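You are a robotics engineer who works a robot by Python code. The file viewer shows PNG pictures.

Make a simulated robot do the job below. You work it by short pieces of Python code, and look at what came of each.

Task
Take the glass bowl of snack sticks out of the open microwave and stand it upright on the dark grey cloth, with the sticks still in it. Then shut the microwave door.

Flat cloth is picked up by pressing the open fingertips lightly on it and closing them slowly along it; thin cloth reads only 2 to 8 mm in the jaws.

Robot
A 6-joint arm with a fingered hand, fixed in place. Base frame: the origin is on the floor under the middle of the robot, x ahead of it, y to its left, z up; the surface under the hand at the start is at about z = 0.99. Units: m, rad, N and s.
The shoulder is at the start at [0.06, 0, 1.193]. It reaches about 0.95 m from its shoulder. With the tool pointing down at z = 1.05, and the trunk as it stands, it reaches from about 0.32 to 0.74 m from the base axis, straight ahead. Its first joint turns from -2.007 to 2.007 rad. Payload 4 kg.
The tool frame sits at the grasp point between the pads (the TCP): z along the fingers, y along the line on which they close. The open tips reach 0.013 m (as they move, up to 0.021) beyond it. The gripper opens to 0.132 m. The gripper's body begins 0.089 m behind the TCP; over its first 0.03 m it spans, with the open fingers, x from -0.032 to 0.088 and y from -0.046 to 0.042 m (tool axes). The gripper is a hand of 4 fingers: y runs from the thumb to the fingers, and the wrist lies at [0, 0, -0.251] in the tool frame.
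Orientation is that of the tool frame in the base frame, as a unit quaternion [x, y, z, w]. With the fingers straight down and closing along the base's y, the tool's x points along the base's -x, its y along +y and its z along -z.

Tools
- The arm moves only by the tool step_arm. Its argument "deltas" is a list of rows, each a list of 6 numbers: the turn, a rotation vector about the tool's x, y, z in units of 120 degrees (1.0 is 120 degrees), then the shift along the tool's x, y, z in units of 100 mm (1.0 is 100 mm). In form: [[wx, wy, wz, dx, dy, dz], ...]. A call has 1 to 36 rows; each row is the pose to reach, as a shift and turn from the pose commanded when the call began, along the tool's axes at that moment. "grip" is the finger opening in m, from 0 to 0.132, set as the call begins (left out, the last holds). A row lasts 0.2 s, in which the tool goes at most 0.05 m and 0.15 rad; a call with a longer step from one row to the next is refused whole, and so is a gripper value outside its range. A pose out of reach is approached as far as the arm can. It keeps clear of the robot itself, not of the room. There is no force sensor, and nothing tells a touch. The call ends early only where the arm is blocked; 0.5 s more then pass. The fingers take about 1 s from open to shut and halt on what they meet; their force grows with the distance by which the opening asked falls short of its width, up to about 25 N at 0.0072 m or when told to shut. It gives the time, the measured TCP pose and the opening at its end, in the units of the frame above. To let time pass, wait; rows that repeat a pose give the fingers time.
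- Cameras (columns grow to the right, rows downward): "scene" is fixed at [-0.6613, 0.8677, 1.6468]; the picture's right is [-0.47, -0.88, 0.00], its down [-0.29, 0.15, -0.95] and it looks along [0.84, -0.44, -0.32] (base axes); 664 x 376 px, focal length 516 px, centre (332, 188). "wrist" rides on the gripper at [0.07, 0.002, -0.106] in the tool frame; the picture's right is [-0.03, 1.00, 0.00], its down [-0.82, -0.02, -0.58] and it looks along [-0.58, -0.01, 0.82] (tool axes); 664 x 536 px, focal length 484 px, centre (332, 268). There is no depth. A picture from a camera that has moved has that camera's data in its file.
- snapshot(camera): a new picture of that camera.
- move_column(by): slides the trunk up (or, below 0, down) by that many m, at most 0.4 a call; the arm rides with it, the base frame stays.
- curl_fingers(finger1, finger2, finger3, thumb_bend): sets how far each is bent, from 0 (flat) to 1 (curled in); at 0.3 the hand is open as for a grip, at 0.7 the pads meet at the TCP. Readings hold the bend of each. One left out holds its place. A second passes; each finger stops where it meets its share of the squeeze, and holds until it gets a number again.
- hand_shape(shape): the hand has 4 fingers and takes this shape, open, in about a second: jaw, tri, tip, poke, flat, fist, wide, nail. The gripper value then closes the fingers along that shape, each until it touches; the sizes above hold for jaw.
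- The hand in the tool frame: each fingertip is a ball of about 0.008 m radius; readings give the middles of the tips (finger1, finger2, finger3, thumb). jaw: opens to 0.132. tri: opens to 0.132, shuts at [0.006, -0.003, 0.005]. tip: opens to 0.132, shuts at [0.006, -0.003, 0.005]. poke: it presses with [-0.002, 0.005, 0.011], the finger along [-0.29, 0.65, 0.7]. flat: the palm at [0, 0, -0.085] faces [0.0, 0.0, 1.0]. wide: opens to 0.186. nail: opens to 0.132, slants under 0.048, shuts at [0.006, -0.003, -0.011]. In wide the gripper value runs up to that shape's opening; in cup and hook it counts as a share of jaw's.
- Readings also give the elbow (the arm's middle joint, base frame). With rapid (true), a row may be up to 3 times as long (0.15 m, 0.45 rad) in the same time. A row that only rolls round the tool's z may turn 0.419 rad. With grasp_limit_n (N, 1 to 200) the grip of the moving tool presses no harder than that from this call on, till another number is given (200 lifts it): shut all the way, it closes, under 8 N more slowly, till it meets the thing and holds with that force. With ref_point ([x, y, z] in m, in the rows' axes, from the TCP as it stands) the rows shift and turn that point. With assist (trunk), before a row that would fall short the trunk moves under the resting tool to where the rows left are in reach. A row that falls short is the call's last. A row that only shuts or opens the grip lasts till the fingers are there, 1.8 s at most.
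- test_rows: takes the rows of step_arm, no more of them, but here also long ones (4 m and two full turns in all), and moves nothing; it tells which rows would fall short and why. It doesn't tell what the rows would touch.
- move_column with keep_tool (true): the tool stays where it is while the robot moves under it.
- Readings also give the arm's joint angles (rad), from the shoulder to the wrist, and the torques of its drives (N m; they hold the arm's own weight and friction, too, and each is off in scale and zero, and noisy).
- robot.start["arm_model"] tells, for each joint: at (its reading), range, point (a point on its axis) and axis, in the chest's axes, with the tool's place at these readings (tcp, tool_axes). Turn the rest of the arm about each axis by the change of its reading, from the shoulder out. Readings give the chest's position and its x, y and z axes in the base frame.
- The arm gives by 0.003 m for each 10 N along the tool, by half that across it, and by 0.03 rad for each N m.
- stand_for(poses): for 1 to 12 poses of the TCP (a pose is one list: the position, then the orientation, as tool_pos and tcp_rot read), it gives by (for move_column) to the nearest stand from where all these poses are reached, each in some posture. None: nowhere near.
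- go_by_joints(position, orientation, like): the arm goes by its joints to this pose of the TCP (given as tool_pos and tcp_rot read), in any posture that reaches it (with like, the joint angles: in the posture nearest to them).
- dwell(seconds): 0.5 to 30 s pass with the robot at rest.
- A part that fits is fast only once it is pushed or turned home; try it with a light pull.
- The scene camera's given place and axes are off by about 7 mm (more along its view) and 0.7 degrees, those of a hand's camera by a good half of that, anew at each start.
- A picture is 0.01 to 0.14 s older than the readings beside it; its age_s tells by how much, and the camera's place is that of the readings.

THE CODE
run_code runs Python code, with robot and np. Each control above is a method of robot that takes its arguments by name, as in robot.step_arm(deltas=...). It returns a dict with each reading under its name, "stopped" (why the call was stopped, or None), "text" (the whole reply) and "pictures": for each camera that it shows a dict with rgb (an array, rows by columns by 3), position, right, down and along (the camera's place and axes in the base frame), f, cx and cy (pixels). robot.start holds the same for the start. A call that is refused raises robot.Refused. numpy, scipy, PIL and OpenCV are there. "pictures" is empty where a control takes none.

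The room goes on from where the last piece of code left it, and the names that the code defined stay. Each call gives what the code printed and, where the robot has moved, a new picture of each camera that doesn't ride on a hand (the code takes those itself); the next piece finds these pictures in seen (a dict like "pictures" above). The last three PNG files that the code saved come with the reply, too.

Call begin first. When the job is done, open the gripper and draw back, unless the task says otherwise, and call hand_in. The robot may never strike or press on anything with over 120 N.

Request:
begin()

```text
The code runs in /workdir/runs/start0.
time_s: 0.0
tool_pos: [0.4102, 0.0723, 1.3259]
tcp_rot: [0.0, 1.0, 0.0, 0.0]
gripper_width: 0.1319
shape: jaw
bend: [0.3, 0.3, 0.3, 0.3]
fingertips: [[0.0186, 0.0741, 0.0051], [-0.0174, 0.0733, 0.0046], [-0.0177, -0.0738, 0.005], [0.0177, -0.074, 0.0046]]
joint angles: [-0.204, 0.045, 0.0, 1.656, 0.0, 1.44, -1.367]
joint torques: [-0.47, -7.72, 0.23, -5.37, -0.04, 0.1, -0.19]
elbow: [0.1158, 0.013, 1.582]
trunk travel left (down, up): [-0.9, 0.09]
chest position: [-0.001, -0.0006, 1.1929]
chest axes: [[1.0, -0.0002, 0.0], [0.0002, 1.0, 0.0], [0.0, 0.0, 1.0]]
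at 0 s; pictures: scene
```

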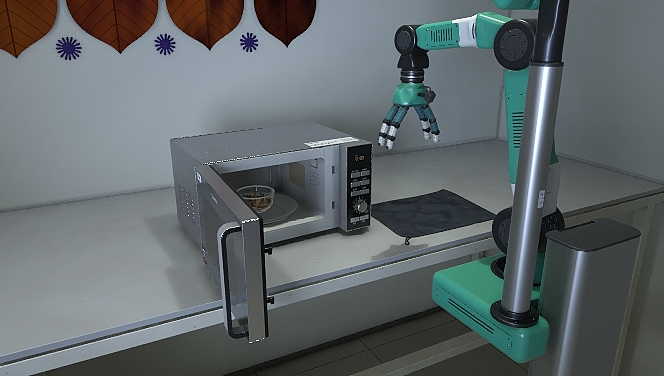

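```python
from PIL import Image
import json
print({k:v for k,v in robot.start.items() if k not in ('pictures','text')})
for c,p in robot.start['pictures'].items():
    print(c,{k:v for k,v in p.items() if k!='rgb'})
s=robot.snapshot(camera='scene')
w=robot.snapshot(camera='wrist')
for r in (s,w):
  for c,p in r['pictures'].items():
    print(c,{k:v for k,v in p.items() if k!='rgb'})
p=s['pictures']['scene']
Image.fromarray(p['rgb']).crop((150,100,520,360)).resize((1480,1040),Image.BICUBIC).save('a.png')
Image.fromarray(w['pictures']['wrist']['rgb']).save('w.png')
```

```text
{'stopped': None, 'time_s': 0.0, 'tool_pos': [0.4102, 0.0723, 1.3259], 'tcp_rot': [0.0, 1.0, 0.0, 0.0], 'gripper_width': 0.1319, 'shape': 'jaw', 'bend': [0.3, 0.3, 0.3, 0.3], 'fingertips': [[0.0186, 0.0741, 0.0051], [-0.0174, 0.0733, 0.0046], [-0.0177, -0.0738, 0.005], [0.0177, -0.074, 0.0046]], 'joint angles': [-0.204, 0.045, 0.0, 1.656, 0.0, 1.44, -1.367], 'joint torques': [-0.47, -7.72, 0.23, -5.37, -0.04, 0.1, -0.19], 'elbow': [0.1158, 0.013, 1.582], 'trunk travel left (down, up)': [-0.9, 0.09], 'chest position': [-0.001, -0.0006, 1.1929], 'chest axes': [[1.0, -0.0002, 0.0], [0.0002, 1.0, 0.0], [0.0, 0.0, 1.0]], 'arm_model': {'at': [-0.2042, 0.04538, 0.0, 1.65702, 0.0, 1.43902, -1.36607], 'range': [[-1.95477, 1.95477], [-0.31416, 2.70526], [0.0, 0.0], [0.03491, 2.56563], [-2.86234, 2.86234], [-2.00713, 2.00713], [-3.00197, 3.00197]], 'point': [[0.06, 0.0, -0.1], [0.06, 0.0, 0.0], [0.0652, 0.0011, 0.1168], [0.1138, 0.0111, 0.3877], [0.2118, 0.0314, 0.4121], [0.4099, 0.0725, 0.3853], [0.4099, 0.0725, 0.3153]], 'axis': [[0.0, 0.0, -1.0], [-0.2028, 0.9792, 0.0], [0.0, 0.0, 0.0], [-0.2028, 0.9792, 0.0], [0.9708, 0.201, -0.1311], [-0.2028, 0.9792, 0.0], [0.0002, 0.0, -1.0]], 'slides': [False, False, False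, False, False, False, False], 'tcp': [0.41, 0.0725, 0.134], 'tool_axes': [[-1.0, 0.0006, -0.0002], [0.0006, 1.0, 0.0], [0.0002, 0.0, -1.0]]}}
scene {'position': array([-0.6613,  0.8677,  1.6468]), 'right': array([-0.4694, -0.883 ,  0.    ]), 'down': array([-0.2866,  0.1523, -0.9459]), 'along': array([ 0.8352, -0.444 , -0.3246]), 'f': 516.5, 'cx': 332.0, 'cy': 188.0, 'age_s': 0.1}
wrist {'position': array([0.3391, 0.0735, 1.4327]), 'right': array([2.730e-02, 9.997e-01, 6.000e-04]), 'down': array([ 0.8159, -0.0226,  0.5777]), 'along': array([ 0.5776, -0.0153, -0.8162]), 'f': 483.7, 'cx': 332.0, 'cy': 268.0, 'age_s': 0.1}
scene {'position': array([-0.6613,  0.8677,  1.6468]), 'right': array([-0.4694, -0.883 ,  0.    ]), 'down': array([-0.2866,  0.1523, -0.9459]), 'along': array([ 0.8352, -0.444 , -0.3246]), 'f': 516.5, 'cx': 332.0, 'cy': 188.0, 'age_s': 0.1}
wrist {'position': array([0.3391, 0.0735, 1.4327]), 'right': array([2.730e-02, 9.997e-01, 6.000e-04]), 'down': array([ 0.8159, -0.0226,  0.5777]), 'along': array([ 0.5776, -0.0153, -0.8162]), 'f': 483.7, 'cx': 332.0, 'cy': 268.0, 'age_s': 0.1}
at 0 s; pictures: a.png, w.png
```

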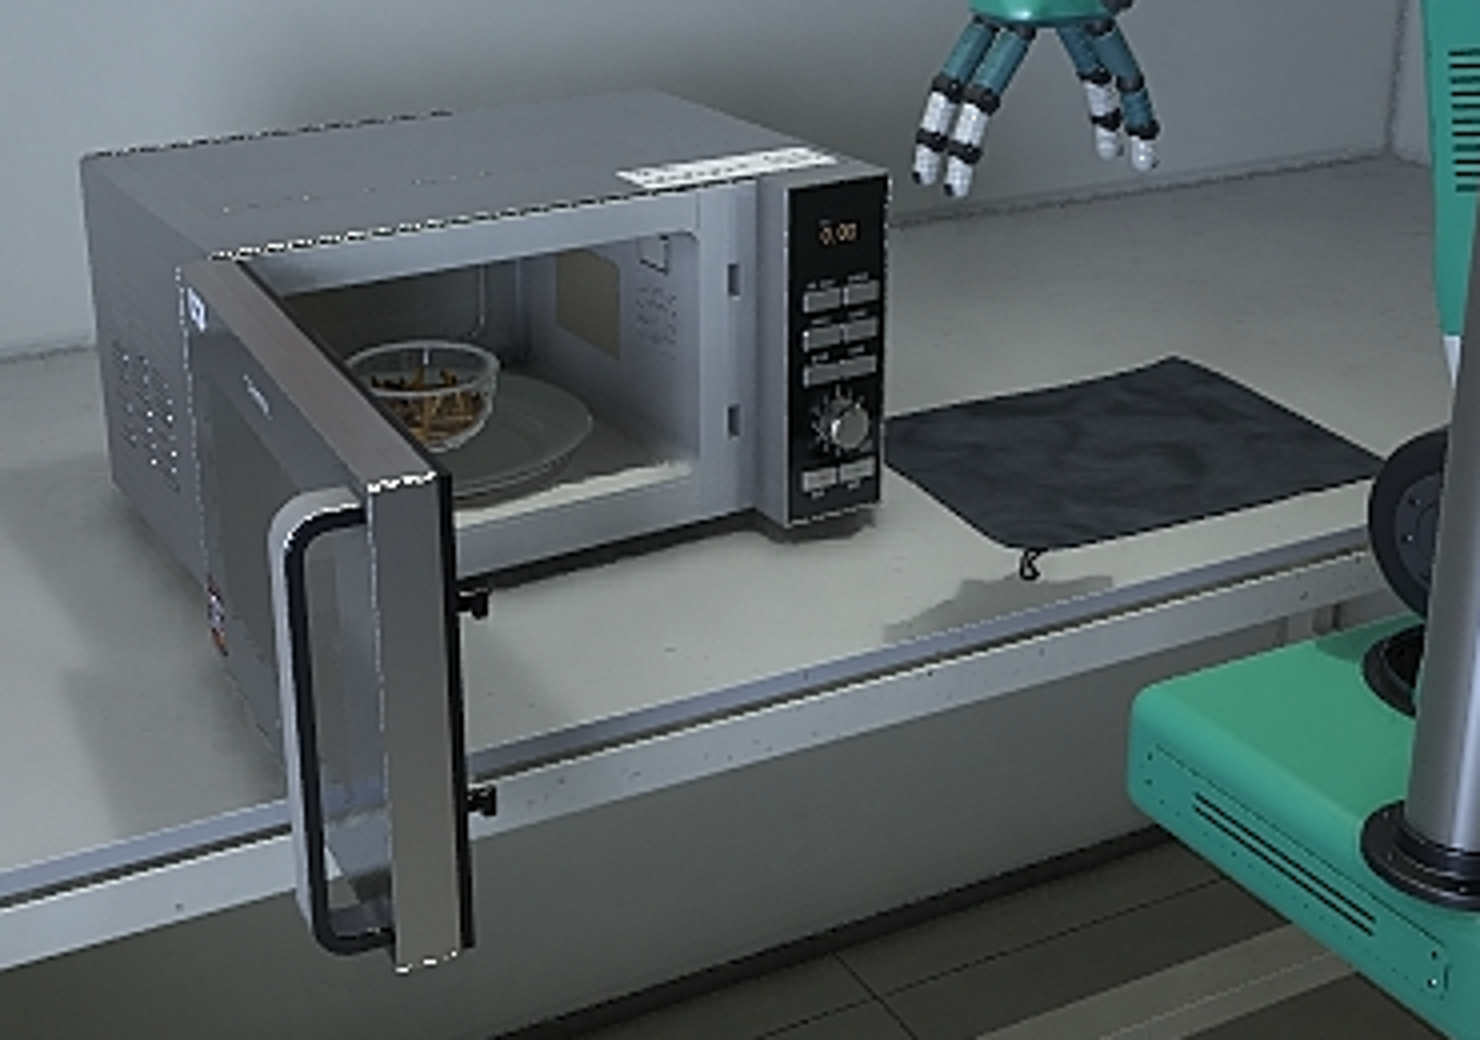

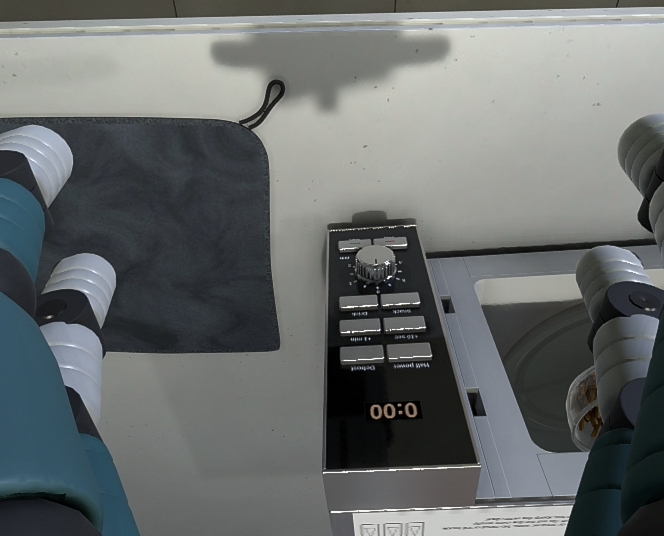

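```python
from scipy.spatial.transform import Rotation as R
import cv2
def ray(p,u,v):
    d=p['along']+p['right']*(u-p['cx'])/p['f']+p['down']*(v-p['cy'])/p['f']
    return np.array(p['position']),d/np.linalg.norm(d)
def tri(*obs):
    A=np.zeros((3,3));b=np.zeros(3)
    rs=[ray(*o) for o in obs]
    for o,d in rs:
        M=np.eye(3)-np.outer(d,d);A+=M;b+=M@o
    x=np.linalg.solve(A,b)
    return x.round(4),[round(float(np.linalg.norm(np.cross(x-o,d))),4) for o,d in rs]
def onp(p,u,v,val,ax=2):
    o,d=ray(p,u,v);return (o+d*(val-o[ax])/d[ax]).round(4)
def proj(p,X):
    d=np.array(X)-p['position'];z=d@p['along']
    return np.array([p['cx']+p['f']*(d@p['right'])/z,p['cy']+p['f']*(d@p['down'])/z])
S0=s['pictures']['scene'];W0=w['pictures']['wrist']
def c(u,v): return (150+u/4-0.5,100+v/4-0.5)
for n,a,b in [('ptr',(888,175),(324,470)),('ptl',(790,187),(480,466)),('pbr',(880,505),(329,226)),('pbl',(785,527),(416,224)),('loop',(1028,578),(279,81)),('latch up',(735,280),(476,403)),('latch lo',(735,420),(448,305))]:
    print(n,tri((S0,*c(*a)),(W0,*b)))
for n,a in [('cloth far right',(1175,357)),('cloth near left',(1010,548)),('cloth near right',(1400,468)),('mw back left bottom',(112,485))]:
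    print(n,onp(S0,*c(*a),0.99))
for a in [(279,350),(262,130),(0,118),(100,352),(300,30),(600,22)]:
    print(a,onp(W0,*a,0.99))
```

```text
ptr (array([0.5989, 0.0631, 1.2731]), [0.0029, 0.0029])
ptl (array([0.5919, 0.1513, 1.2762]), [0.0025, 0.0025])
pbr (array([0.5879, 0.0671, 1.0134]), [0.0044, 0.0044])
pbl (array([0.5876, 0.1534, 1.0128]), [0.0033, 0.0033])
loop (array([0.4485, 0.0277, 1.0017]), [0.0031, 0.0031])
latch up (array([0.633 , 0.1738, 1.1989]), [0.0024, 0.0024])
latch lo (array([0.63  , 0.1747, 1.089 ]), [0.0027, 0.0027])
cloth far right [ 0.817  -0.4097  0.99  ]
cloth near left [ 0.5218 -0.0051  0.99  ]
cloth near right [ 0.5016 -0.3908  0.99  ]
mw back left bottom [0.9739 0.577  0.99  ]
(279, 350) [ 0.7785 -0.0058  0.99  ]
(262, 130) [0.4929 0.0042 0.99  ]
(0, 118) [ 0.4751 -0.2352  0.99  ]
(100, 352) [ 0.7756 -0.2348  0.99  ]
(300, 30) [0.4092 0.0452 0.99  ]
(600, 22) [0.41  0.293 0.99 ]
at 0 s; pictures: none, as the robot has not moved
```

```python
for n,a in [('door free outer',(372,487)),('door free inner',(445,476)),('door hinge outer',(182,268)),('door hinge inner',(238,262)),('mw back left top',(82,158)),('mw back right top',(650,88)),('front left top',(215,256))]:
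    print(n,onp(S0,*c(*a),1.275))
for n,a in [('door bottom outer',(398,968)),('inner',(470,945))]:
    print(n,onp(S0,*c(*a),1.013))
for n,a in [('cav tr',(697,232)),('cav br',(697,485)),('cav tl',(283,297)),('cav bl',(458,530))]:
    print(n,onp(S0,*c(*a),0.63,0))
for n,a in [('cav br',(476,281)),('cav tr',(533,452))]:
    print(n,onp(W0,*a,0.63,0))
for z in (1.10,1.12,1.14):
    print(z,onp(S0,*c(422,365),z),onp(W0,567,400,z))
def Rm(zdir,xhint):
    z=np.array(zdir,float);z/=np.linalg.norm(z)
    x=np.array(xhint,float);x-=z*(x@z);x/=np.linalg.norm(x)
    return R.from_matrix(np.c_[x,np.cross(z,x),z])
def ori(yaw,pitch):
    y,p=np.radians([yaw,pitch])
    z=[np.cos(y)*np.cos(p),np.sin(y)*np.cos(p),-np.sin(p)]
    x=[np.cos(y)*np.sin(p),np.sin(y)*np.sin(p),np.cos(p)]
    return Rm(z,x)
for P,o in [([0.5,0.3,1.2],ori(20,0)),([0.5,0.3,1.15],ori(15,15)),([0.78,0.38,1.10],ori(15,15)),([0.78,0.38,1.10],ori(0,15)),([0.62,-0.2,1.04],ori(-18,15))]:
    print(robot.stand_for(poses=[list(P)+list(o.as_quat())])['text'])
```

```text
door free outer [0.2049 0.5965 1.275 ]
door free inner [0.2016 0.5616 1.275 ]
door hinge outer [0.6053 0.586  1.275 ]
door hinge inner [0.6019 0.5511 1.275 ]
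mw back left top [0.937  0.5804 1.275 ]
mw back right top [0.9708 0.0805 1.275 ]
front left top [0.6224 0.5605 1.275 ]
door bottom outer [0.2024 0.5989 1.013 ]
inner [0.2037 0.5596 1.013 ]
cav tr [0.63   0.2084 1.2431]
cav br [0.63   0.2096 1.0445]
cav tl [0.63   0.5162 1.2388]
cav bl [0.63   0.4019 1.0472]
cav br [0.63   0.2084 1.0495]
cav tr [0.63   0.2001 1.2399]
1.1 [0.8377 0.3509 1.1   ] [0.7503 0.3081 1.1   ]
1.12 [0.7828 0.3698 1.12  ] [0.7256 0.294  1.12  ]
1.14 [0.728  0.3887 1.14  ] [0.7008 0.2799 1.14  ]
by: 0.0
by: 0.0
by: 0.0
by: 0.0
by: 0.0
at 0 s; pictures: scene
```

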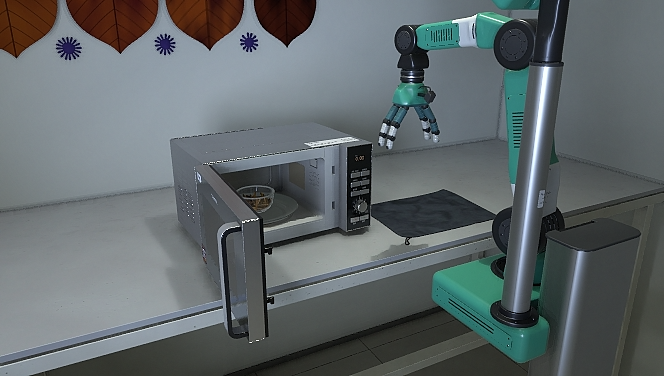

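```python
from scipy.optimize import least_squares
from scipy.spatial.transform import Slerp
AM=robot.start['arm_model']
q0=np.array(AM['at']);PT=np.array(AM['point']);AX=np.array(AM['axis']);RG=np.array(AM['range'])
chest=np.array([-0.001,-0.0006,1.1929])
def fk(q,ch=None):
    ch=chest if ch is None else ch
    Rr=np.eye(3);t=np.zeros(3);pts=[]
    for i in range(7):
        pts.append(Rr@PT[i]+t+ch)
        if i==2: continue
        a=AX[i]/np.linalg.norm(AX[i]);Ri=R.from_rotvec(a*(q[i]-q0[i])).as_matrix()
        t=Rr@(PT[i]-Ri@PT[i])+t;Rr=Rr@Ri
    return Rr@np.array(AM['tcp'])+t+ch,R.from_matrix(Rr@np.array(AM['tool_axes']).T),np.array(pts)
idx=[0,1,3,4,5,6]
def ik(P,O,qi,ch=None):
    def f(x):
        q=np.zeros(7);q[idx]=x;p,o,_=fk(q,ch)
        return np.r_[p-P,0.3*(o*O.inv()).as_rotvec()]
    r=least_squares(f,np.clip(np.array(qi)[idx],RG[idx,0]+1e-3,RG[idx,1]-1e-3),bounds=(RG[idx,0],RG[idx,1]))
    q=np.zeros(7);q[idx]=r.x;return q,np.linalg.norm(r.fun)
np.set_printoptions(precision=4,suppress=True,linewidth=150)
for P,o in [([0.5,0.28,1.25],ori(20,10)),([0.5,0.3,1.2],ori(20,0)),([0.55,0.3,1.15],ori(15,15)),([0.78,0.37,1.10],ori(15,15)),([0.78,0.37,1.10],ori(0,15)),([0.5,0.37,1.12],ori(0,15)),([0.62,-0.2,1.04],ori(-18,15))]:
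    q,e=ik(np.array(P),o,[-0.5,0.3,0,2.0,0,-0.8,1.57]);print(P,q,round(e,4),fk(q)[2][[3,4,5]].round(3).tolist())
```

```text
[0.5, 0.28, 1.25] [-0.7543  0.2705  0.      2.491   0.4639 -1.0507  1.4013] 0.0 [[0.161, 0.095, 1.559], [0.212, 0.143, 1.483], [0.267, 0.195, 1.294]]
[0.5, 0.3, 1.2] [-0.8086  0.5817  0.      2.5129  0.4599 -1.5287  1.5498] 0.0 [[0.228, 0.177, 1.498], [0.257, 0.207, 1.404], [0.264, 0.214, 1.2]]
[0.55, 0.3, 1.15] [-0.7473  0.5794  0.      2.3308  0.5284 -1.1064  1.4507] 0.0 [[0.238, 0.166, 1.499], [0.281, 0.205, 1.414], [0.316, 0.237, 1.215]]
[0.78, 0.37, 1.1] [-0.5639  1.0143  0.      1.4118  0.4999 -0.643   1.2391] 0.0 [[0.355, 0.187, 1.367], [0.432, 0.236, 1.319], [0.546, 0.307, 1.165]]
[0.78, 0.37, 1.1] [-0.6591  1.0792  0.      1.2486  1.054  -0.7484  0.8574] 0.0 [[0.345, 0.221, 1.344], [0.42, 0.279, 1.305], [0.537, 0.37, 1.165]]
[0.5, 0.37, 1.12] [-1.0794  0.7338  0.      2.0817  1.1821 -1.1689  1.2586] 0.0 [[0.195, 0.254, 1.457], [0.226, 0.312, 1.378], [0.257, 0.37, 1.185]]
[0.62, -0.2, 1.04] [ 0.3604  0.8984  0.      2.2853 -0.0458 -1.351   1.5687] 0.0 [[0.366, -0.116, 1.407], [0.397, -0.128, 1.309], [0.389, -0.125, 1.105]]
at 0 s; pictures: none, as the robot has not moved
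```

```python
last=robot.start
CP=np.array(robot.start['tool_pos']);CO=R.from_quat(robot.start['tcp_rot'])
def rows_for(poses):
    out=[]
    for P,O in poses:
        out.append(list((CO.inv()*O).as_rotvec()/np.radians(120))+list(CO.inv().apply(np.array(P)-CP)/0.1))
    return [[float(x) for x in r] for r in out]
def interp(P0,O0,P1,O1,v=0.025,w=0.1,ease=True):
    P0=np.array(P0,float);P1=np.array(P1,float)
    d=np.linalg.norm(P1-P0);a=(O0.inv()*O1).magnitude()
    n=max(d/v,a/w,1)
    if ease and n>1.5:
        n=int(np.ceil(n))+2
        wt=np.ones(n);wt[0]=wt[-1]=0.35;wt[1]=wt[-2]=0.75
        ts=np.cumsum(wt)/wt.sum()
    else:
        n=int(np.ceil(n));ts=np.arange(1,n+1)/n
    rv=(O0.inv()*O1).as_rotvec()
    return [(P0+(P1-P0)*t,O0*R.from_rotvec(rv*t)) for t in ts]
def rep(r):
    o=R.from_quat(r['tcp_rot'])
    print('t',r['time_s'],'pos',r['tool_pos'],'err',(np.array(r['tool_pos'])-CP).round(4),'rot err',(o*CO.inv()).as_rotvec().round(3),'w',r['gripper_width'],'stop',r['stopped'])
    print('  q',r['joint angles'],'tau',r['joint torques'],'chest',r['chest position'])
def run(poses,**kw):
    global CP,CO,last
    for i in range(0,len(poses),36):
        ch=poses[i:i+36]
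        r=robot.step_arm(deltas=rows_for(ch),**kw);last=r
        kw.pop('grip',None)
        if r['stopped']:
            print('STOPPED',r['text'])
            CP=np.array(r['tool_pos']);CO=R.from_quat(r['tcp_rot']);rep(r);return r
        CP,CO=np.array(ch[-1][0],float),ch[-1][1]
    rep(r);return r
def move(P,O=None,v=0.025,w=0.1,**kw):
    O=CO if O is None else O
    return run(interp(CP,CO,P,O,v,w),**kw)
def test(poses):
    print(robot.test_rows(deltas=rows_for(poses))['text'])
def snap(cam='wrist',name=None,scale=1,box=None):
    p=robot.snapshot(camera=cam)['pictures'][cam]
    if name:
        im=Image.fromarray(p['rgb'])
        if box: im=im.crop(box)
        im.resize((int(im.width*scale),int(im.height*scale)),Image.BICUBIC).save(name)
    return p
test(interp(CP,CO,CP,ori(20,90),w=0.14))
r=move(CP,ori(20,90),w=0.14)
pp=interp(CP,CO,[0.52,0.29,1.25],ori(20,12),w=0.1)
test(pp)
q=np.array(r['joint angles'])
for P,O in pp:
    q,e=ik(P,O,q);print(q.round(2),round(e,4))
```

```text
every row is in reach
fingertips at the last pose, as now bent (base frame): [[0.452, 0.009, 1.322], [0.418, -0.003, 1.322], [0.368, 0.136, 1.322], [0.402, 0.148, 1.322]]
t 4.9 pos [0.4097, 0.0729, 1.3265] err [-0.0005  0.0006  0.0006] rot err [-0.002 -0.002 -0.003] w 0.1319 stop None
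  q [-0.208, 0.047, 0.0, 1.656, -0.002, 1.438, 1.433] tau [-0.36, -8.05, 0.28, -5.63, 0.02, 0.14, -0.2] chest [-0.0009, -0.0007, 1.1929]
would fall short: row 11, 12, 13, 14, 15, 16 (row 11: joint 6 at its end (1 is at the shoulder); short by 0.013 m and 0.07 rad; another posture of the arm reaches the last pose; with assist the robot looks for a place from which the rows are in reach)
fingertips at the last pose, as now bent (base frame): [[0.553, 0.223, 1.268], [0.546, 0.221, 1.232], [0.496, 0.36, 1.232], [0.503, 0.363, 1.268]]
[-0.21  0.04  0.    1.68  0.    1.39  1.44] 0.0
[-0.24  0.01  0.    1.72  0.01  1.3   1.46] 0.0
[-0.27 -0.02  0.    1.79  0.02  1.17  1.48] 0.0
[-0.3  -0.04  0.    1.85  0.02  1.04  1.52] 0.0
[-0.34 -0.07  0.    1.92  0.01  0.89  1.56] 0.0
[-0.38 -0.08  0.    1.99 -0.02  0.75  1.61] 0.0
[-0.42 -0.09  0.    2.06 -0.07  0.59  1.68] 0.0
[-0.46 -0.09  0.    2.12 -0.17  0.43  1.81] 0.0
[-0.5  -0.08  0.    2.19 -0.4   0.28  2.07] 0.0
[-0.55 -0.05  0.    2.25 -1.07  0.17  2.76] 0.0
[-0.57 -0.03  0.    2.23 -1.31  0.17  3.  ] 0.0213
[-0.58 -0.    0.    2.18 -1.31  0.17  3.  ] 0.0485
[-0.59  0.03  0.    2.13 -1.32  0.17  3.  ] 0.0755
[-0.61  0.06  0.    2.08 -1.32  0.18  3.  ] 0.1023
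[-0.62  0.09  0.    2.04 -1.33  0.19  3.  ] 0.1222
[-0.63  0.1   0.    2.02 -1.33  0.19  3.  ] 0.1315
at 5 s; pictures: scene
```

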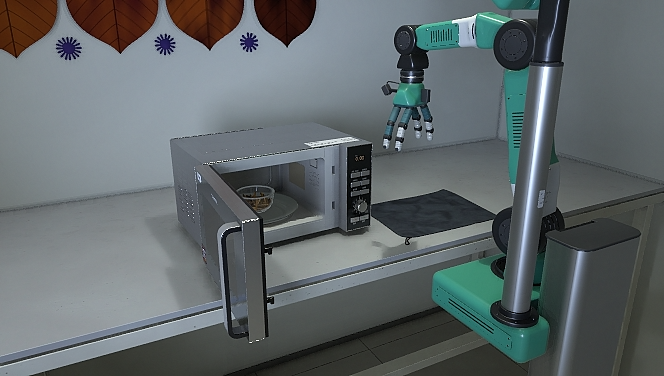

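```python
qa=np.array(last['joint angles'])
qb,e=ik(np.array([0.50,0.28,1.25]),ori(32.5,15),[-0.5,0.3,0,2.0,0,-0.8,1.57]);print(qb,e)
pp=[]
for t in np.linspace(0,1,25)[1:]:
    ts=t
    p,o,pts=fk(qa+(qb-qa)*ts);pp.append((p,o));print(p.round(3),o.as_matrix()[:,2].round(2))
test(pp)
```

```text
[-0.566   0.199   0.      2.4837 -0.0016 -0.85    1.5714] 6.043840444838277e-12
[0.424 0.082 1.314] [ 0.05  0.01 -1.  ]
[0.437 0.091 1.303] [ 0.11  0.02 -0.99]
[0.45  0.1   1.292] [ 0.16  0.04 -0.99]
[0.462 0.11  1.282] [ 0.21  0.06 -0.98]
[0.473 0.119 1.273] [ 0.26  0.07 -0.96]
[0.483 0.129 1.264] [ 0.31  0.09 -0.95]
[0.493 0.139 1.257] [ 0.36  0.11 -0.93]
[0.501 0.149 1.25 ] [ 0.4   0.13 -0.91]
[0.509 0.159 1.244] [ 0.44  0.16 -0.88]
[0.515 0.169 1.239] [ 0.49  0.18 -0.85]
[0.521 0.179 1.235] [ 0.53  0.2  -0.83]
[0.525 0.189 1.231] [ 0.56  0.23 -0.79]
[0.529 0.199 1.229] [ 0.6   0.25 -0.76]
[0.531 0.208 1.227] [ 0.63  0.28 -0.72]
[0.533 0.218 1.226] [ 0.66  0.31 -0.68]
[0.533 0.226 1.226] [ 0.69  0.33 -0.64]
[0.532 0.235 1.226] [ 0.72  0.36 -0.6 ]
[0.531 0.243 1.227] [ 0.74  0.38 -0.56]
[0.528 0.251 1.229] [ 0.76  0.41 -0.51]
[0.524 0.258 1.232] [ 0.78  0.43 -0.46]
[0.52  0.264 1.236] [ 0.79  0.45 -0.41]
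[0.514 0.27  1.24 ] [ 0.8   0.48 -0.36]
[0.507 0.275 1.245] [ 0.81  0.5  -0.31]
[0.5  0.28 1.25] [ 0.81  0.52 -0.26]
every row is in reach
fingertips at the last pose, as now bent (base frame): [[0.548, 0.223, 1.267], [0.54, 0.218, 1.232], [0.46, 0.343, 1.232], [0.468, 0.348, 1.267]]
at 5 s; pictures: scene
```

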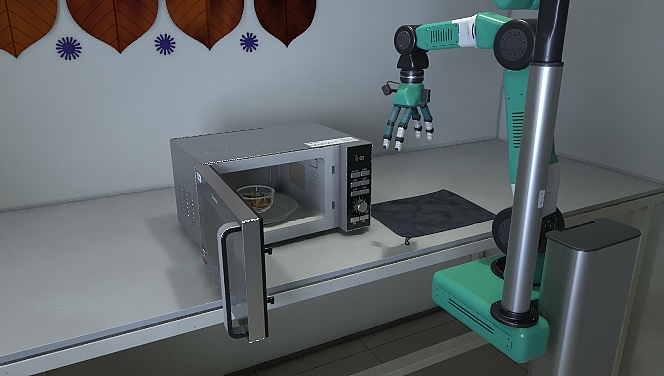

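```python
pp=[]
ts=np.linspace(0,1,27)[1:]
q=qa
for t in ts:
    p,o,pts=fk(qa+(qb-qa)*t)
    rad=np.array([p[0]-0.059,p[1],0]);rad/=np.linalg.norm(rad)
    b=np.sin(np.pi*t)
    p=p+np.array([0,0,0.06])*b-rad*0.03*b
    pp.append((p,o))
test(pp)
r=run(pp)
W1=snap('wrist','w.png',2)
```

```text
every row is in reach
fingertips at the last pose, as now bent (base frame): [[0.548, 0.223, 1.267], [0.54, 0.218, 1.232], [0.46, 0.343, 1.232], [0.468, 0.348, 1.267]]
t 10.5 pos [0.4989, 0.282, 1.2516] err [-0.0011  0.002   0.0016] rot err [-0.001  0.002 -0.   ] w 0.1319 stop None
  q [-0.571, 0.195, 0.0, 2.485, 0.005, -0.845, 1.569] tau [0.0, -10.09, 0.06, -3.81, 0.0, -1.12, -0.15] chest [-0.001, -0.0003, 1.1929]
at 11 s; pictures: scene, w.png
```

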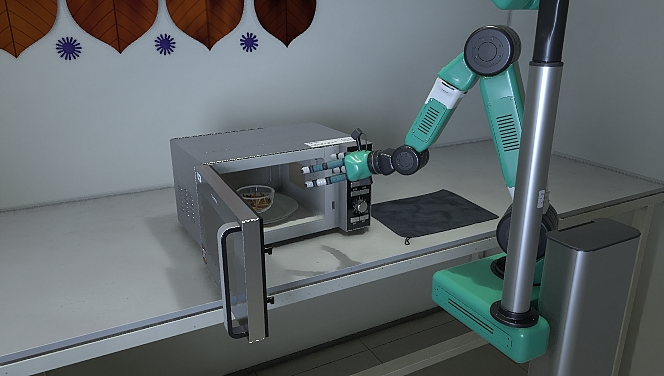

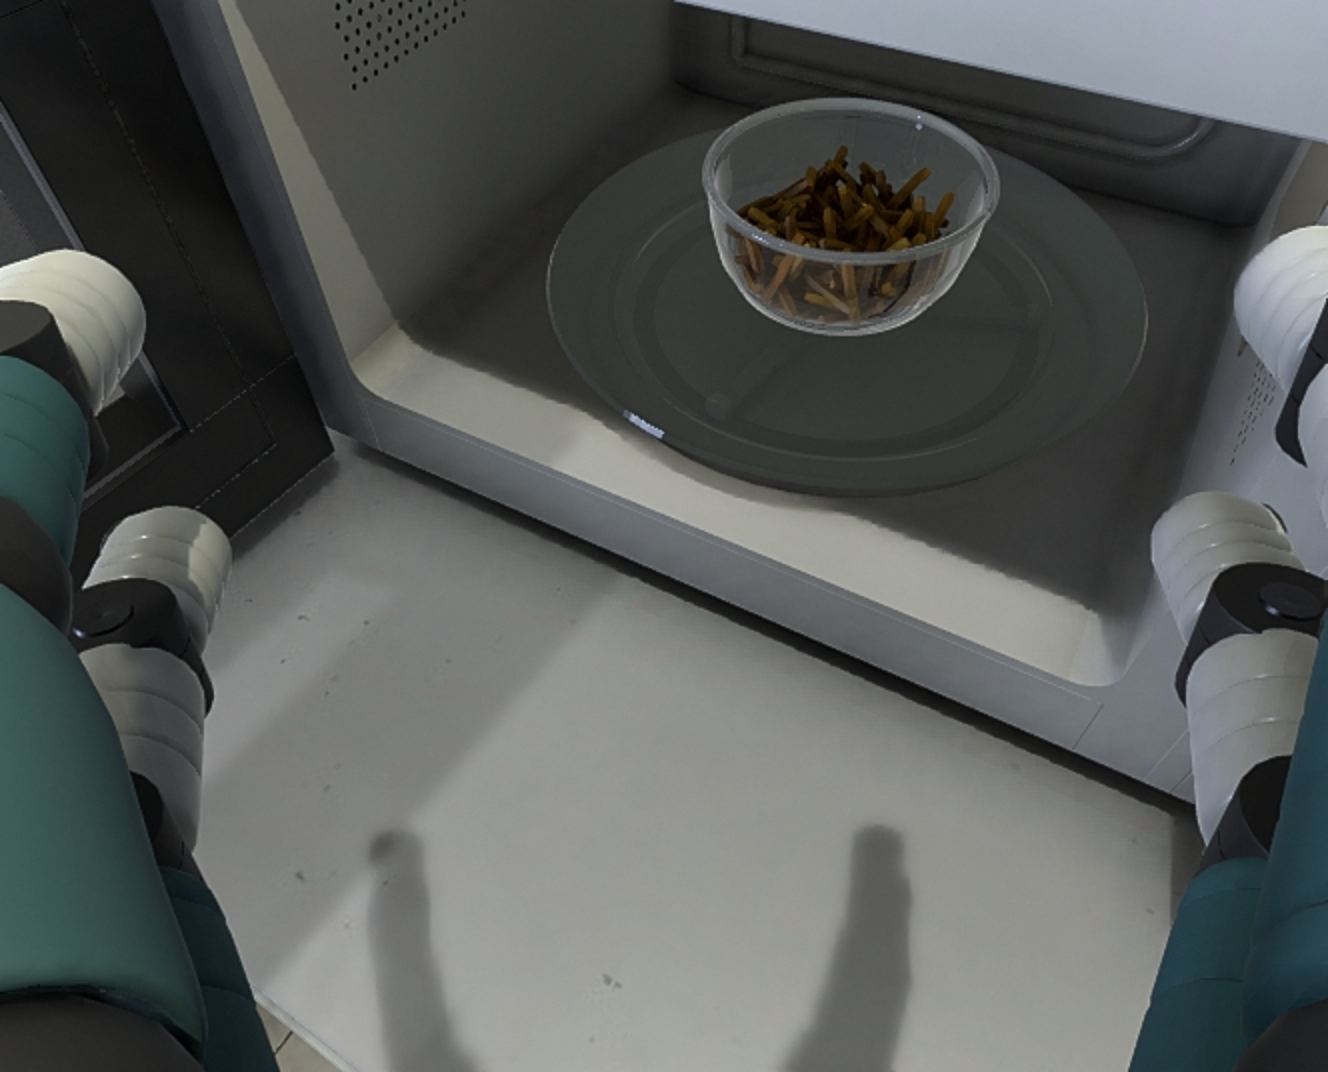

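```python
pp=interp(CP,CO,[0.56,0.37,1.19],ori(10,8));test(pp)
r=run(pp)
W2=snap('wrist','w2.png',2)
pp=interp(CP,CO,[0.60,0.36,1.11],ori(10,0));test(pp)
r=run(pp)
W3=snap('wrist','w3.png',2)
for W in (W1,W2,W3): print({k:v for k,v in W.items() if k!='rgb'})
```

```text
every row is in reach
fingertips at the last pose, as now bent (base frame): [[0.58, 0.299, 1.208], [0.575, 0.298, 1.173], [0.55, 0.443, 1.173], [0.554, 0.444, 1.208]]
t 12.3 pos [0.5594, 0.3696, 1.1908] err [-0.0006 -0.0004  0.0008] rot err [-0.005  0.003  0.002] w 0.1319 stop None
  q [-0.909, 0.628, 0.0, 2.1, 0.822, -1.131, 1.265] tau [-0.51, -16.37, 0.29, -3.6, -0.43, -1.1, -0.18] chest [-0.001, -0.0006, 1.1929]
every row is in reach
fingertips at the last pose, as now bent (base frame): [[0.618, 0.288, 1.129], [0.618, 0.288, 1.093], [0.592, 0.434, 1.093], [0.592, 0.434, 1.129]]
t 14.0 pos [0.6005, 0.3603, 1.1116] err [0.0005 0.0003 0.0016] rot err [-0.001 -0.002 -0.   ] w 0.1319 stop None
  q [-0.824, 0.927, 0.0, 2.014, 0.658, -1.412, 1.447] tau [-0.24, -19.23, 0.11, -2.64, -0.17, -0.97, -0.24] chest [-0.0009, -0.0006, 1.1929]
{'position': array([0.4302, 0.2348, 1.3456]), 'right': array([ 0.5314, -0.8468, -0.0235]), 'down': array([-0.6616, -0.3976, -0.6358]), 'along': array([ 0.5291,  0.3534, -0.7715]), 'f': 483.7, 'cx': 332.0, 'cy': 268.0, 'age_s': 0.084}
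{'position': array([0.4654, 0.3515, 1.2745]), 'right': array([ 0.1718, -0.9849, -0.0201]), 'down': array([-0.6806, -0.1039, -0.7252]), 'along': array([ 0.7122,  0.1383, -0.6882]), 'f': 483.7, 'cx': 332.0, 'cy': 268.0, 'age_s': 0.085}
{'position': array([0.4965, 0.3394, 1.18  ]), 'right': array([ 0.1735, -0.9846, -0.023 ]), 'down': array([-0.5712, -0.0815, -0.8167]), 'along': array([ 0.8022,  0.1548, -0.5766]), 'f': 483.7, 'cx': 332.0, 'cy': 268.0, 'age_s': 0.103}
at 14 s; pictures: scene, w2.png, w3.png
```

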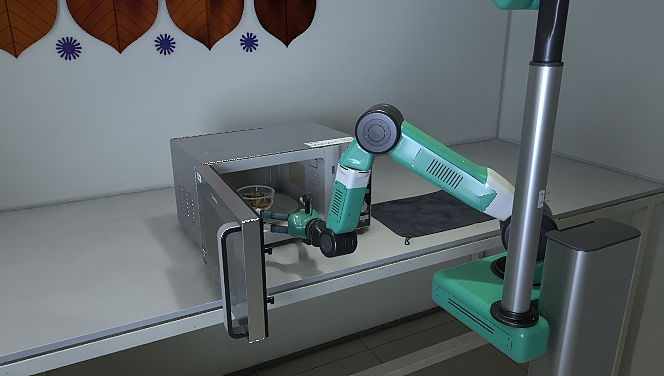

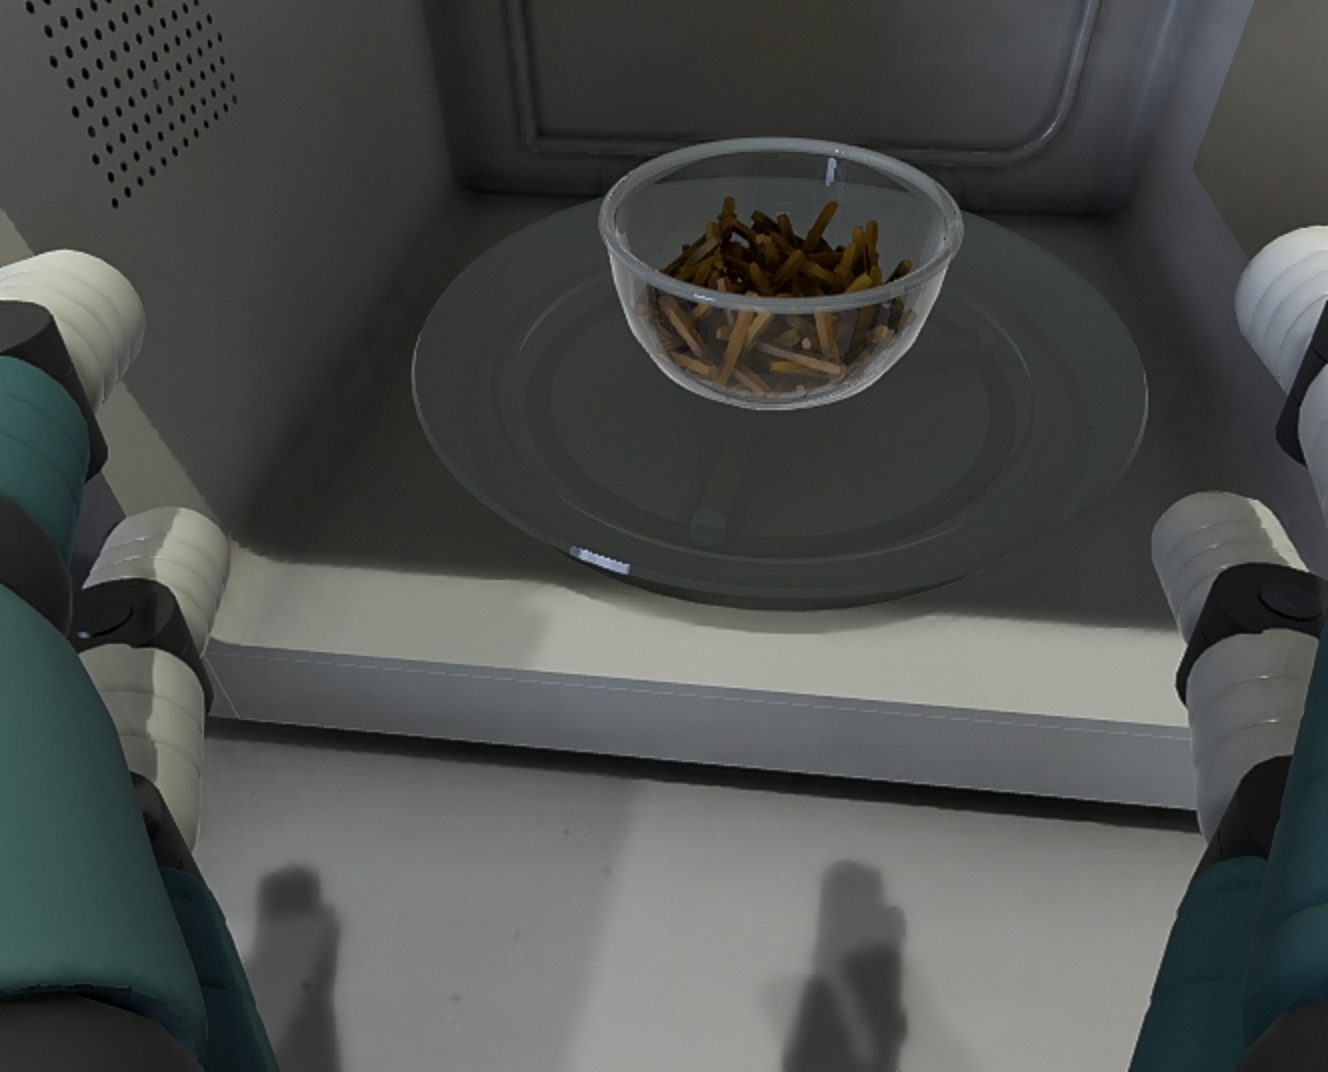

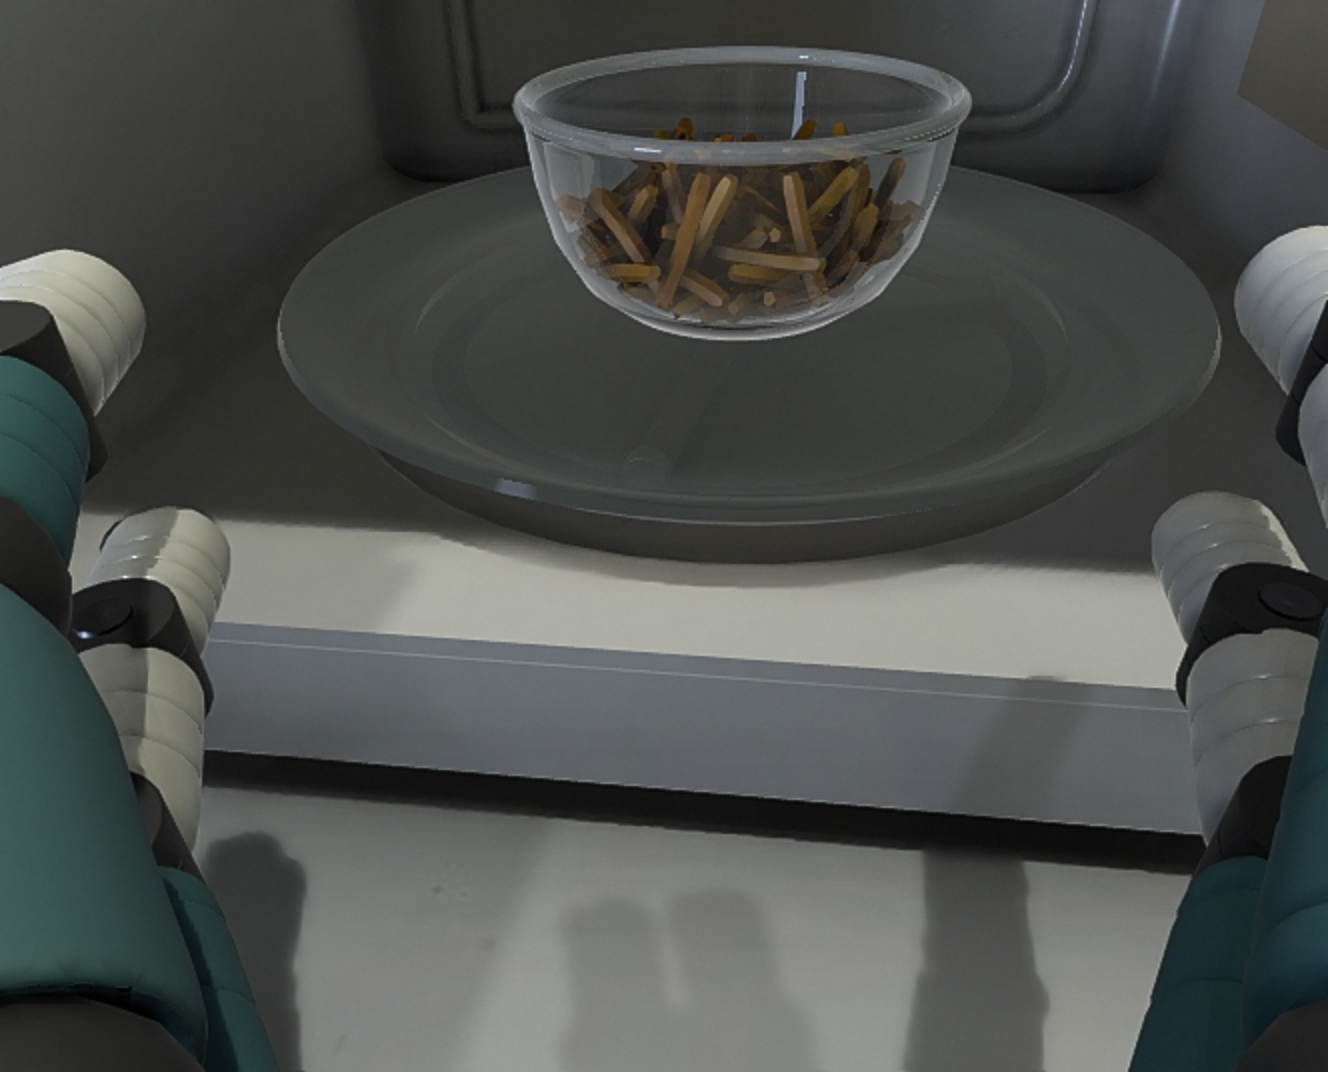

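```python
def circ(cx,cy,z,r,n=360):
    a=np.linspace(0,2*np.pi,n);return np.c_[cx+r*np.cos(a),cy+r*np.sin(a),np.full(n,z)]
def projs(p,X):
    d=np.array(X)-p['position'];z=d@p['along']
    return np.c_[p['cx']+p['f']*(d@p['right'])/z,p['cy']+p['f']*(d@p['down'])/z]
def ext(p,X):
    uv=projs(p,X)*2+0.5;return np.array([uv[:,0].min(),uv[:,0].max(),uv[:,1].min(),uv[:,1].max()])
def torus(cx,cy,z,r,t):
    return np.vstack([circ(cx,cy,z+t*np.sin(a),r-t+t*np.cos(a),180) for a in np.linspace(-np.pi,np.pi,16)])
obs=[(W1,[702,1000,97,264]),(W2,[598,963,137,310]),(W3,[513,972,45,155])]
f=lambda x:np.concatenate([ext(W,torus(*x,0.0025))-o for W,o in obs])
r1=least_squares(f,[0.77,0.37,1.12,0.058]);print(r1.x,r1.fun.round(1))
obs2=[(W1,[546,1147,484]),(W2,[412,1148,597]),(W3,[278,1221,523])]
f=lambda x:np.concatenate([ext(W,circ(*x))[[0,1,3]]-o for W,o in obs2])
r2=least_squares(f,[0.77,0.37,1.07,0.13]);print(r2.x,r2.fun.round(1))
obs3=[(W1,336),(W2,410),(W3,341)]
f=lambda x:np.array([ext(W,circ(r1.x[0],r1.x[1],*x))[3]-o for W,o in obs3])
r3=least_squares(f,[1.06,0.03]);print(r3.x,r3.fun.round(1))
h=lambda u,v:((u-0.5)/2,(v-0.5)/2)
print('stick',tri((W1,*h(925,172)),(W2,*h(832,205)),(W3,*h(810,123))))
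print('roller',tri((W1,*h(718,405)),(W2,*h(708,526)),(W3,*h(645,463))))
print('hole',tri((W1,*h(354,87)),(W2,*h(115,203))))
print('cav bl',tri((W1,*h(380,446)),(W2,*h(240,717))))
for W,pts in [(W1,[(380,398),(1080,686)]),(W2,[(230,642),(1185,728)]),(W3,[(215,622),(1175,688)])]:
    print([onp(W,*h(*a),1.05) for a in pts])
print([onp(W1,*h(*a),0.628,0) for a in [(678,2),(1326,140)]])
def overlay(W,name,sets,sc=2):
    im=cv2.resize(W['rgb'],None,fx=sc,fy=sc,interpolation=cv2.INTER_CUBIC).copy()
    for X in sets:
        for u,v in projs(W,X)*sc+(sc-1)/2:
            if abs(u)<5000 and abs(v)<5000: cv2.circle(im,(int(round(u)),int(round(v))),1,(255,0,0),-1)
    Image.fromarray(im).save(name)
overlay(W3,'o.png',[circ(*r1.x,90),circ(*r2.x,90),circ(r1.x[0],r1.x[1],*r3.x,40)])
```

```text
[0.7851 0.3711 1.1264 0.0619] [ 1.7  4.1  6.5  6.  -1.4 -0.7 -2.  -3.4 -1.2 -2.5 -1.  -1.6]
[0.7893 0.3715 1.073  0.1358] [ 1.2  3.1 15.8 -1.5 -1.9  0.   0.1 -3.2 -7.3]
[1.0636 0.0271] [ 3.7 -3.9  0.6]
stick (array([0.8324, 0.3534, 1.1086]), [0.0024, 0.0011, 0.0014])
roller (array([0.698 , 0.383 , 1.0585]), [0.003, 0.0018, 0.0013])
hole (array([0.6801, 0.5378, 1.1682]), [0.0018, 0.0018])
cav bl (array([0.6172, 0.5132, 1.0372]), [0.0027, 0.0027])
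[array([0.6354, 0.5242, 1.05  ]), array([0.6503, 0.2107, 1.05  ])]
[array([0.6314, 0.5201, 1.05  ]), array([0.6439, 0.2417, 1.05  ])]
[array([0.6332, 0.4627, 1.05  ]), array([0.6424, 0.2709, 1.05  ])]
[array([0.628 , 0.3579, 1.2534]), array([0.628 , 0.2241, 1.256 ])]
at 14 s; pictures: o.png
```

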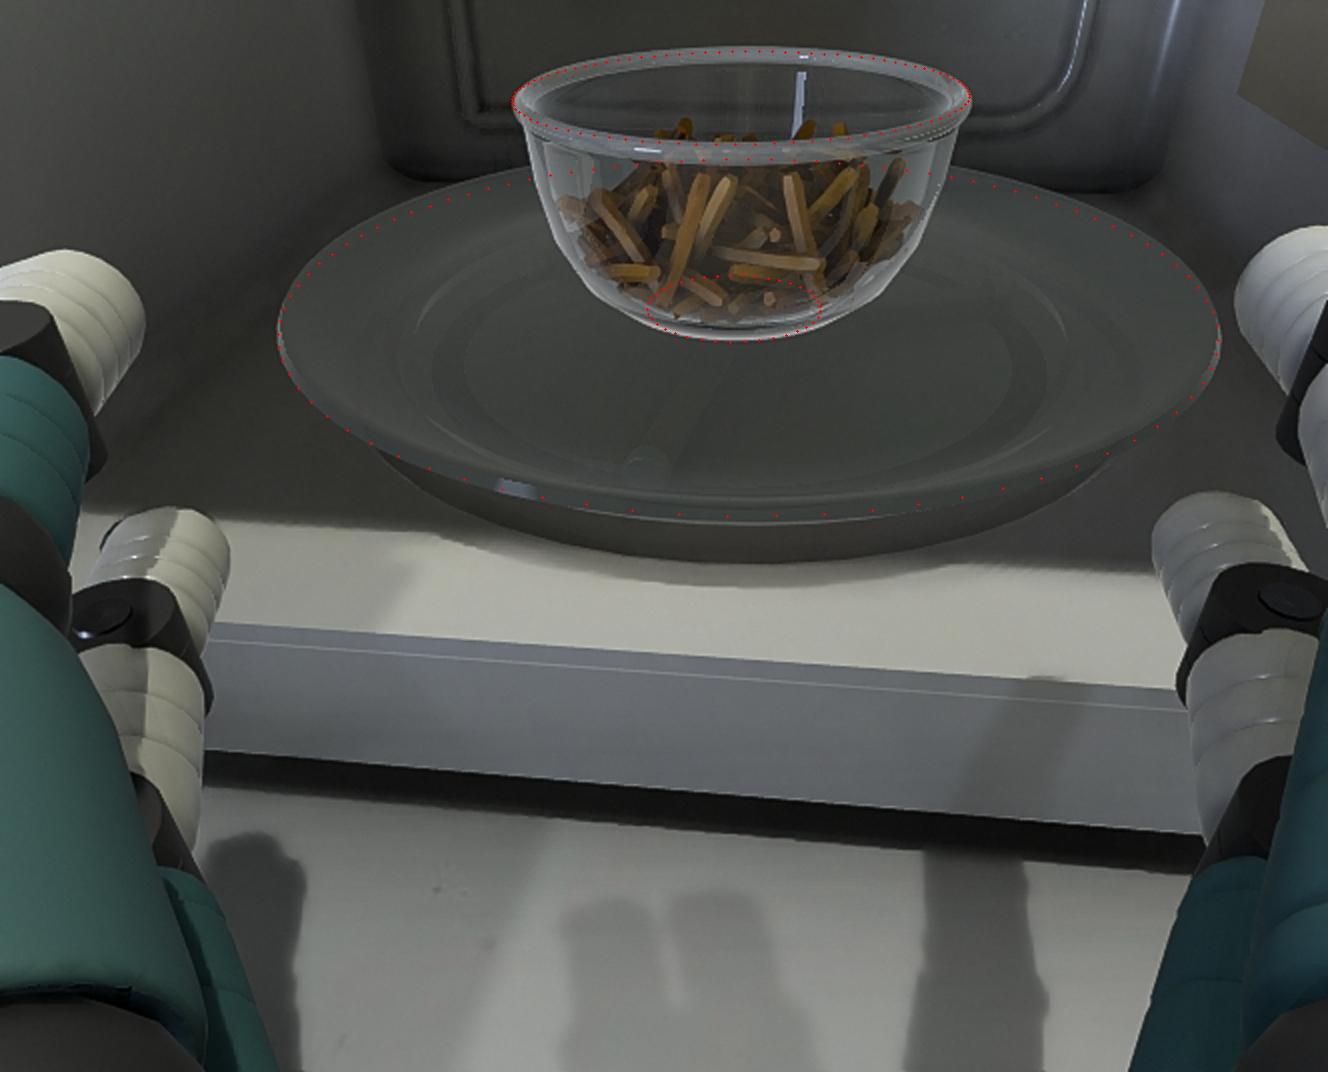

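```python
r=move([0.57,0.355,1.135],ori(6,10))
r=robot.hand_shape(shape='wide');print(r['text'])
def hold(n=3,**kw): return run([(CP,CO)]*n,**kw)
cal=[]
for g in (0.16,0.146,0.116,0.09,0.05):
    r=hold(3,grip=g);print(g,r['bend'],r['fingertips'])
    W=snap('wrist');cal.append((r,W))
Image.fromarray(np.vstack([np.hstack([cal[0][1]['rgb'],cal[1][1]['rgb']]),np.hstack([cal[2][1]['rgb'],cal[3][1]['rgb']])])).save('a.png')
def tips(r): return np.array(r['tool_pos'])+R.from_quat(r['tcp_rot']).apply(r['fingertips'])
def balls(W,r,name,sc=2):
    im=cv2.resize(W['rgb'],None,fx=sc,fy=sc,interpolation=cv2.INTER_CUBIC).copy()
    for X in tips(r):
        u,v=proj(W,X)*sc+(sc-1)/2;d=(X-W['position'])@W['along']
        cv2.circle(im,(int(u),int(v)),int(0.008/d*W['f']*sc),(255,0,0),1)
    Image.fromarray(im).save(name)
balls(cal[4][1],cal[4][0],'b.png')
balls(cal[2][1],cal[2][0],'c.png')
r=hold(3,grip=0.15)
```

```text
t 15.1 pos [0.5679, 0.3553, 1.1363] err [-0.0021  0.0003  0.0013] rot err [0.003 0.    0.   ] w 0.1319 stop None
  q [-0.897, 0.747, 0.0, 2.08, 0.859, -1.182, 1.333] tau [-0.52, -17.96, 0.23, -3.02, -0.2, -0.99, -0.24] chest [-0.0012, -0.0007, 1.1929]
time_s: 16.0
tool_pos: [0.5683, 0.3555, 1.1362]
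tcp_rot: [0.765, 0.039, 0.642, -0.035]
gripper_width: 0.1858
shape: wide
bend: [0.03, 0.03, 0.03, 0.0]
fingertips: [[0.018, 0.1028, -0.0118], [-0.018, 0.1026, -0.0113], [-0.0175, -0.1021, -0.0123], [0.0181, -0.1019, -0.0142]]
joint angles: [-0.897, 0.747, 0.0, 2.08, 0.859, -1.182, 1.333]
joint torques: [-0.15, -17.21, 0.48, -2.98, -0.28, -0.98, -0.16]
elbow: [0.2453, 0.2285, 1.4523]
trunk travel left (down, up): [-0.9, 0.09]
chest position: [-0.001, -0.0006, 1.1929]
chest axes: [[1.0, 0.0, 0.0], [0.0, 1.0, 0.0], [0.0, 0.0, 1.0]]
t 17.2 pos [0.5684, 0.3555, 1.1362] err [-0.0016  0.0005  0.0012] rot err [0.003 0.    0.   ] w 0.1627 stop None
  q [-0.897, 0.747, 0.0, 2.08, 0.859, -1.182, 1.333] tau [-0.27, -17.64, 0.18, -2.84, -0.32, -1.03, -0.15] chest [-0.001, -0.0006, 1.1929]
0.16 [0.17, 0.17, 0.17, 0.08] [[0.0184, 0.0869, -0.0032], [-0.0177, 0.0878, -0.004], [-0.0174, -0.0874, -0.004], [0.0177, -0.0869, -0.0036]]
t 18.7 pos [0.5683, 0.3555, 1.1362] err [-0.0017  0.0005  0.0012] rot err [ 0.002 -0.    -0.001] w 0.1348 stop None
  q [-0.897, 0.747, 0.0, 2.08, 0.859, -1.182, 1.333] tau [-0.5, -17.6, 0.27, -3.13, -0.3, -1.06, -0.21] chest [-0.001, -0.0006, 1.1929]
0.146 [0.25, 0.25, 0.26, 0.31] [[0.0177, 0.0795, 0.0033], [-0.0179, 0.0789, 0.003], [-0.0193, -0.0795, 0.0018], [0.0176, -0.0791, 0.0014]]
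t 20.2 pos [0.5683, 0.3555, 1.1362] err [-0.0017  0.0005  0.0012] rot err [0.003 0.    0.   ] w 0.1156 stop None
  q [-0.897, 0.747, 0.0, 2.08, 0.859, -1.182, 1.333] tau [-0.55, -17.68, 0.46, -3.05, -0.25, -1.04, -0.17] chest [-0.001, -0.0006, 1.1929]
0.116 [0.35, 0.35, 0.35, 0.35] [[0.0183, 0.0647, 0.0052], [-0.0184, 0.065, 0.0047], [-0.018, -0.0659, 0.0068], [0.0185, -0.0658, 0.0057]]
t 21.8 pos [0.5684, 0.3555, 1.1362] err [-0.0016  0.0005  0.0012] rot err [0.003 0.    0.   ] w 0.0855 stop None
  q [-0.897, 0.747, 0.0, 2.08, 0.859, -1.182, 1.333] tau [-0.29, -17.69, 0.31, -2.95, -0.29, -1.03, -0.2] chest [-0.001, -0.0006, 1.1929]
0.09 [0.43, 0.43, 0.43, 0.45] [[0.0181, 0.0533, 0.0048], [-0.0172, 0.0532, 0.0049], [-0.017, -0.0531, 0.0053], [0.0177, -0.053, 0.0053]]
t 23.4 pos [0.5684, 0.3555, 1.1362] err [-0.0016  0.0005  0.0012] rot err [ 0.002 -0.    -0.001] w 0.0496 stop None
  q [-0.897, 0.747, 0.0, 2.08, 0.859, -1.182, 1.333] tau [-0.7, -17.74, 0.19, -3.11, -0.26, -1.05, -0.17] chest [-0.001, -0.0006, 1.1929]
0.05 [0.55, 0.55, 0.55, 0.55] [[0.0175, 0.0331, 0.0051], [-0.018, 0.0332, 0.0048], [-0.0179, -0.0333, 0.0051], [0.0181, -0.0336, 0.0067]]
t 25.2 pos [0.5684, 0.3555, 1.1362] err [-0.0016  0.0005  0.0012] rot err [ 0.002 -0.    -0.001] w 0.1505 stop None
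  q [-0.897, 0.747, 0.0, 2.08, 0.859, -1.182, 1.333] tau [-0.22, -17.74, 0.44, -2.89, -0.28, -1.04, -0.13] chest [-0.001, -0.0006, 1.1929]
at 25 s; pictures: scene, a.png, b.png, c.png
```

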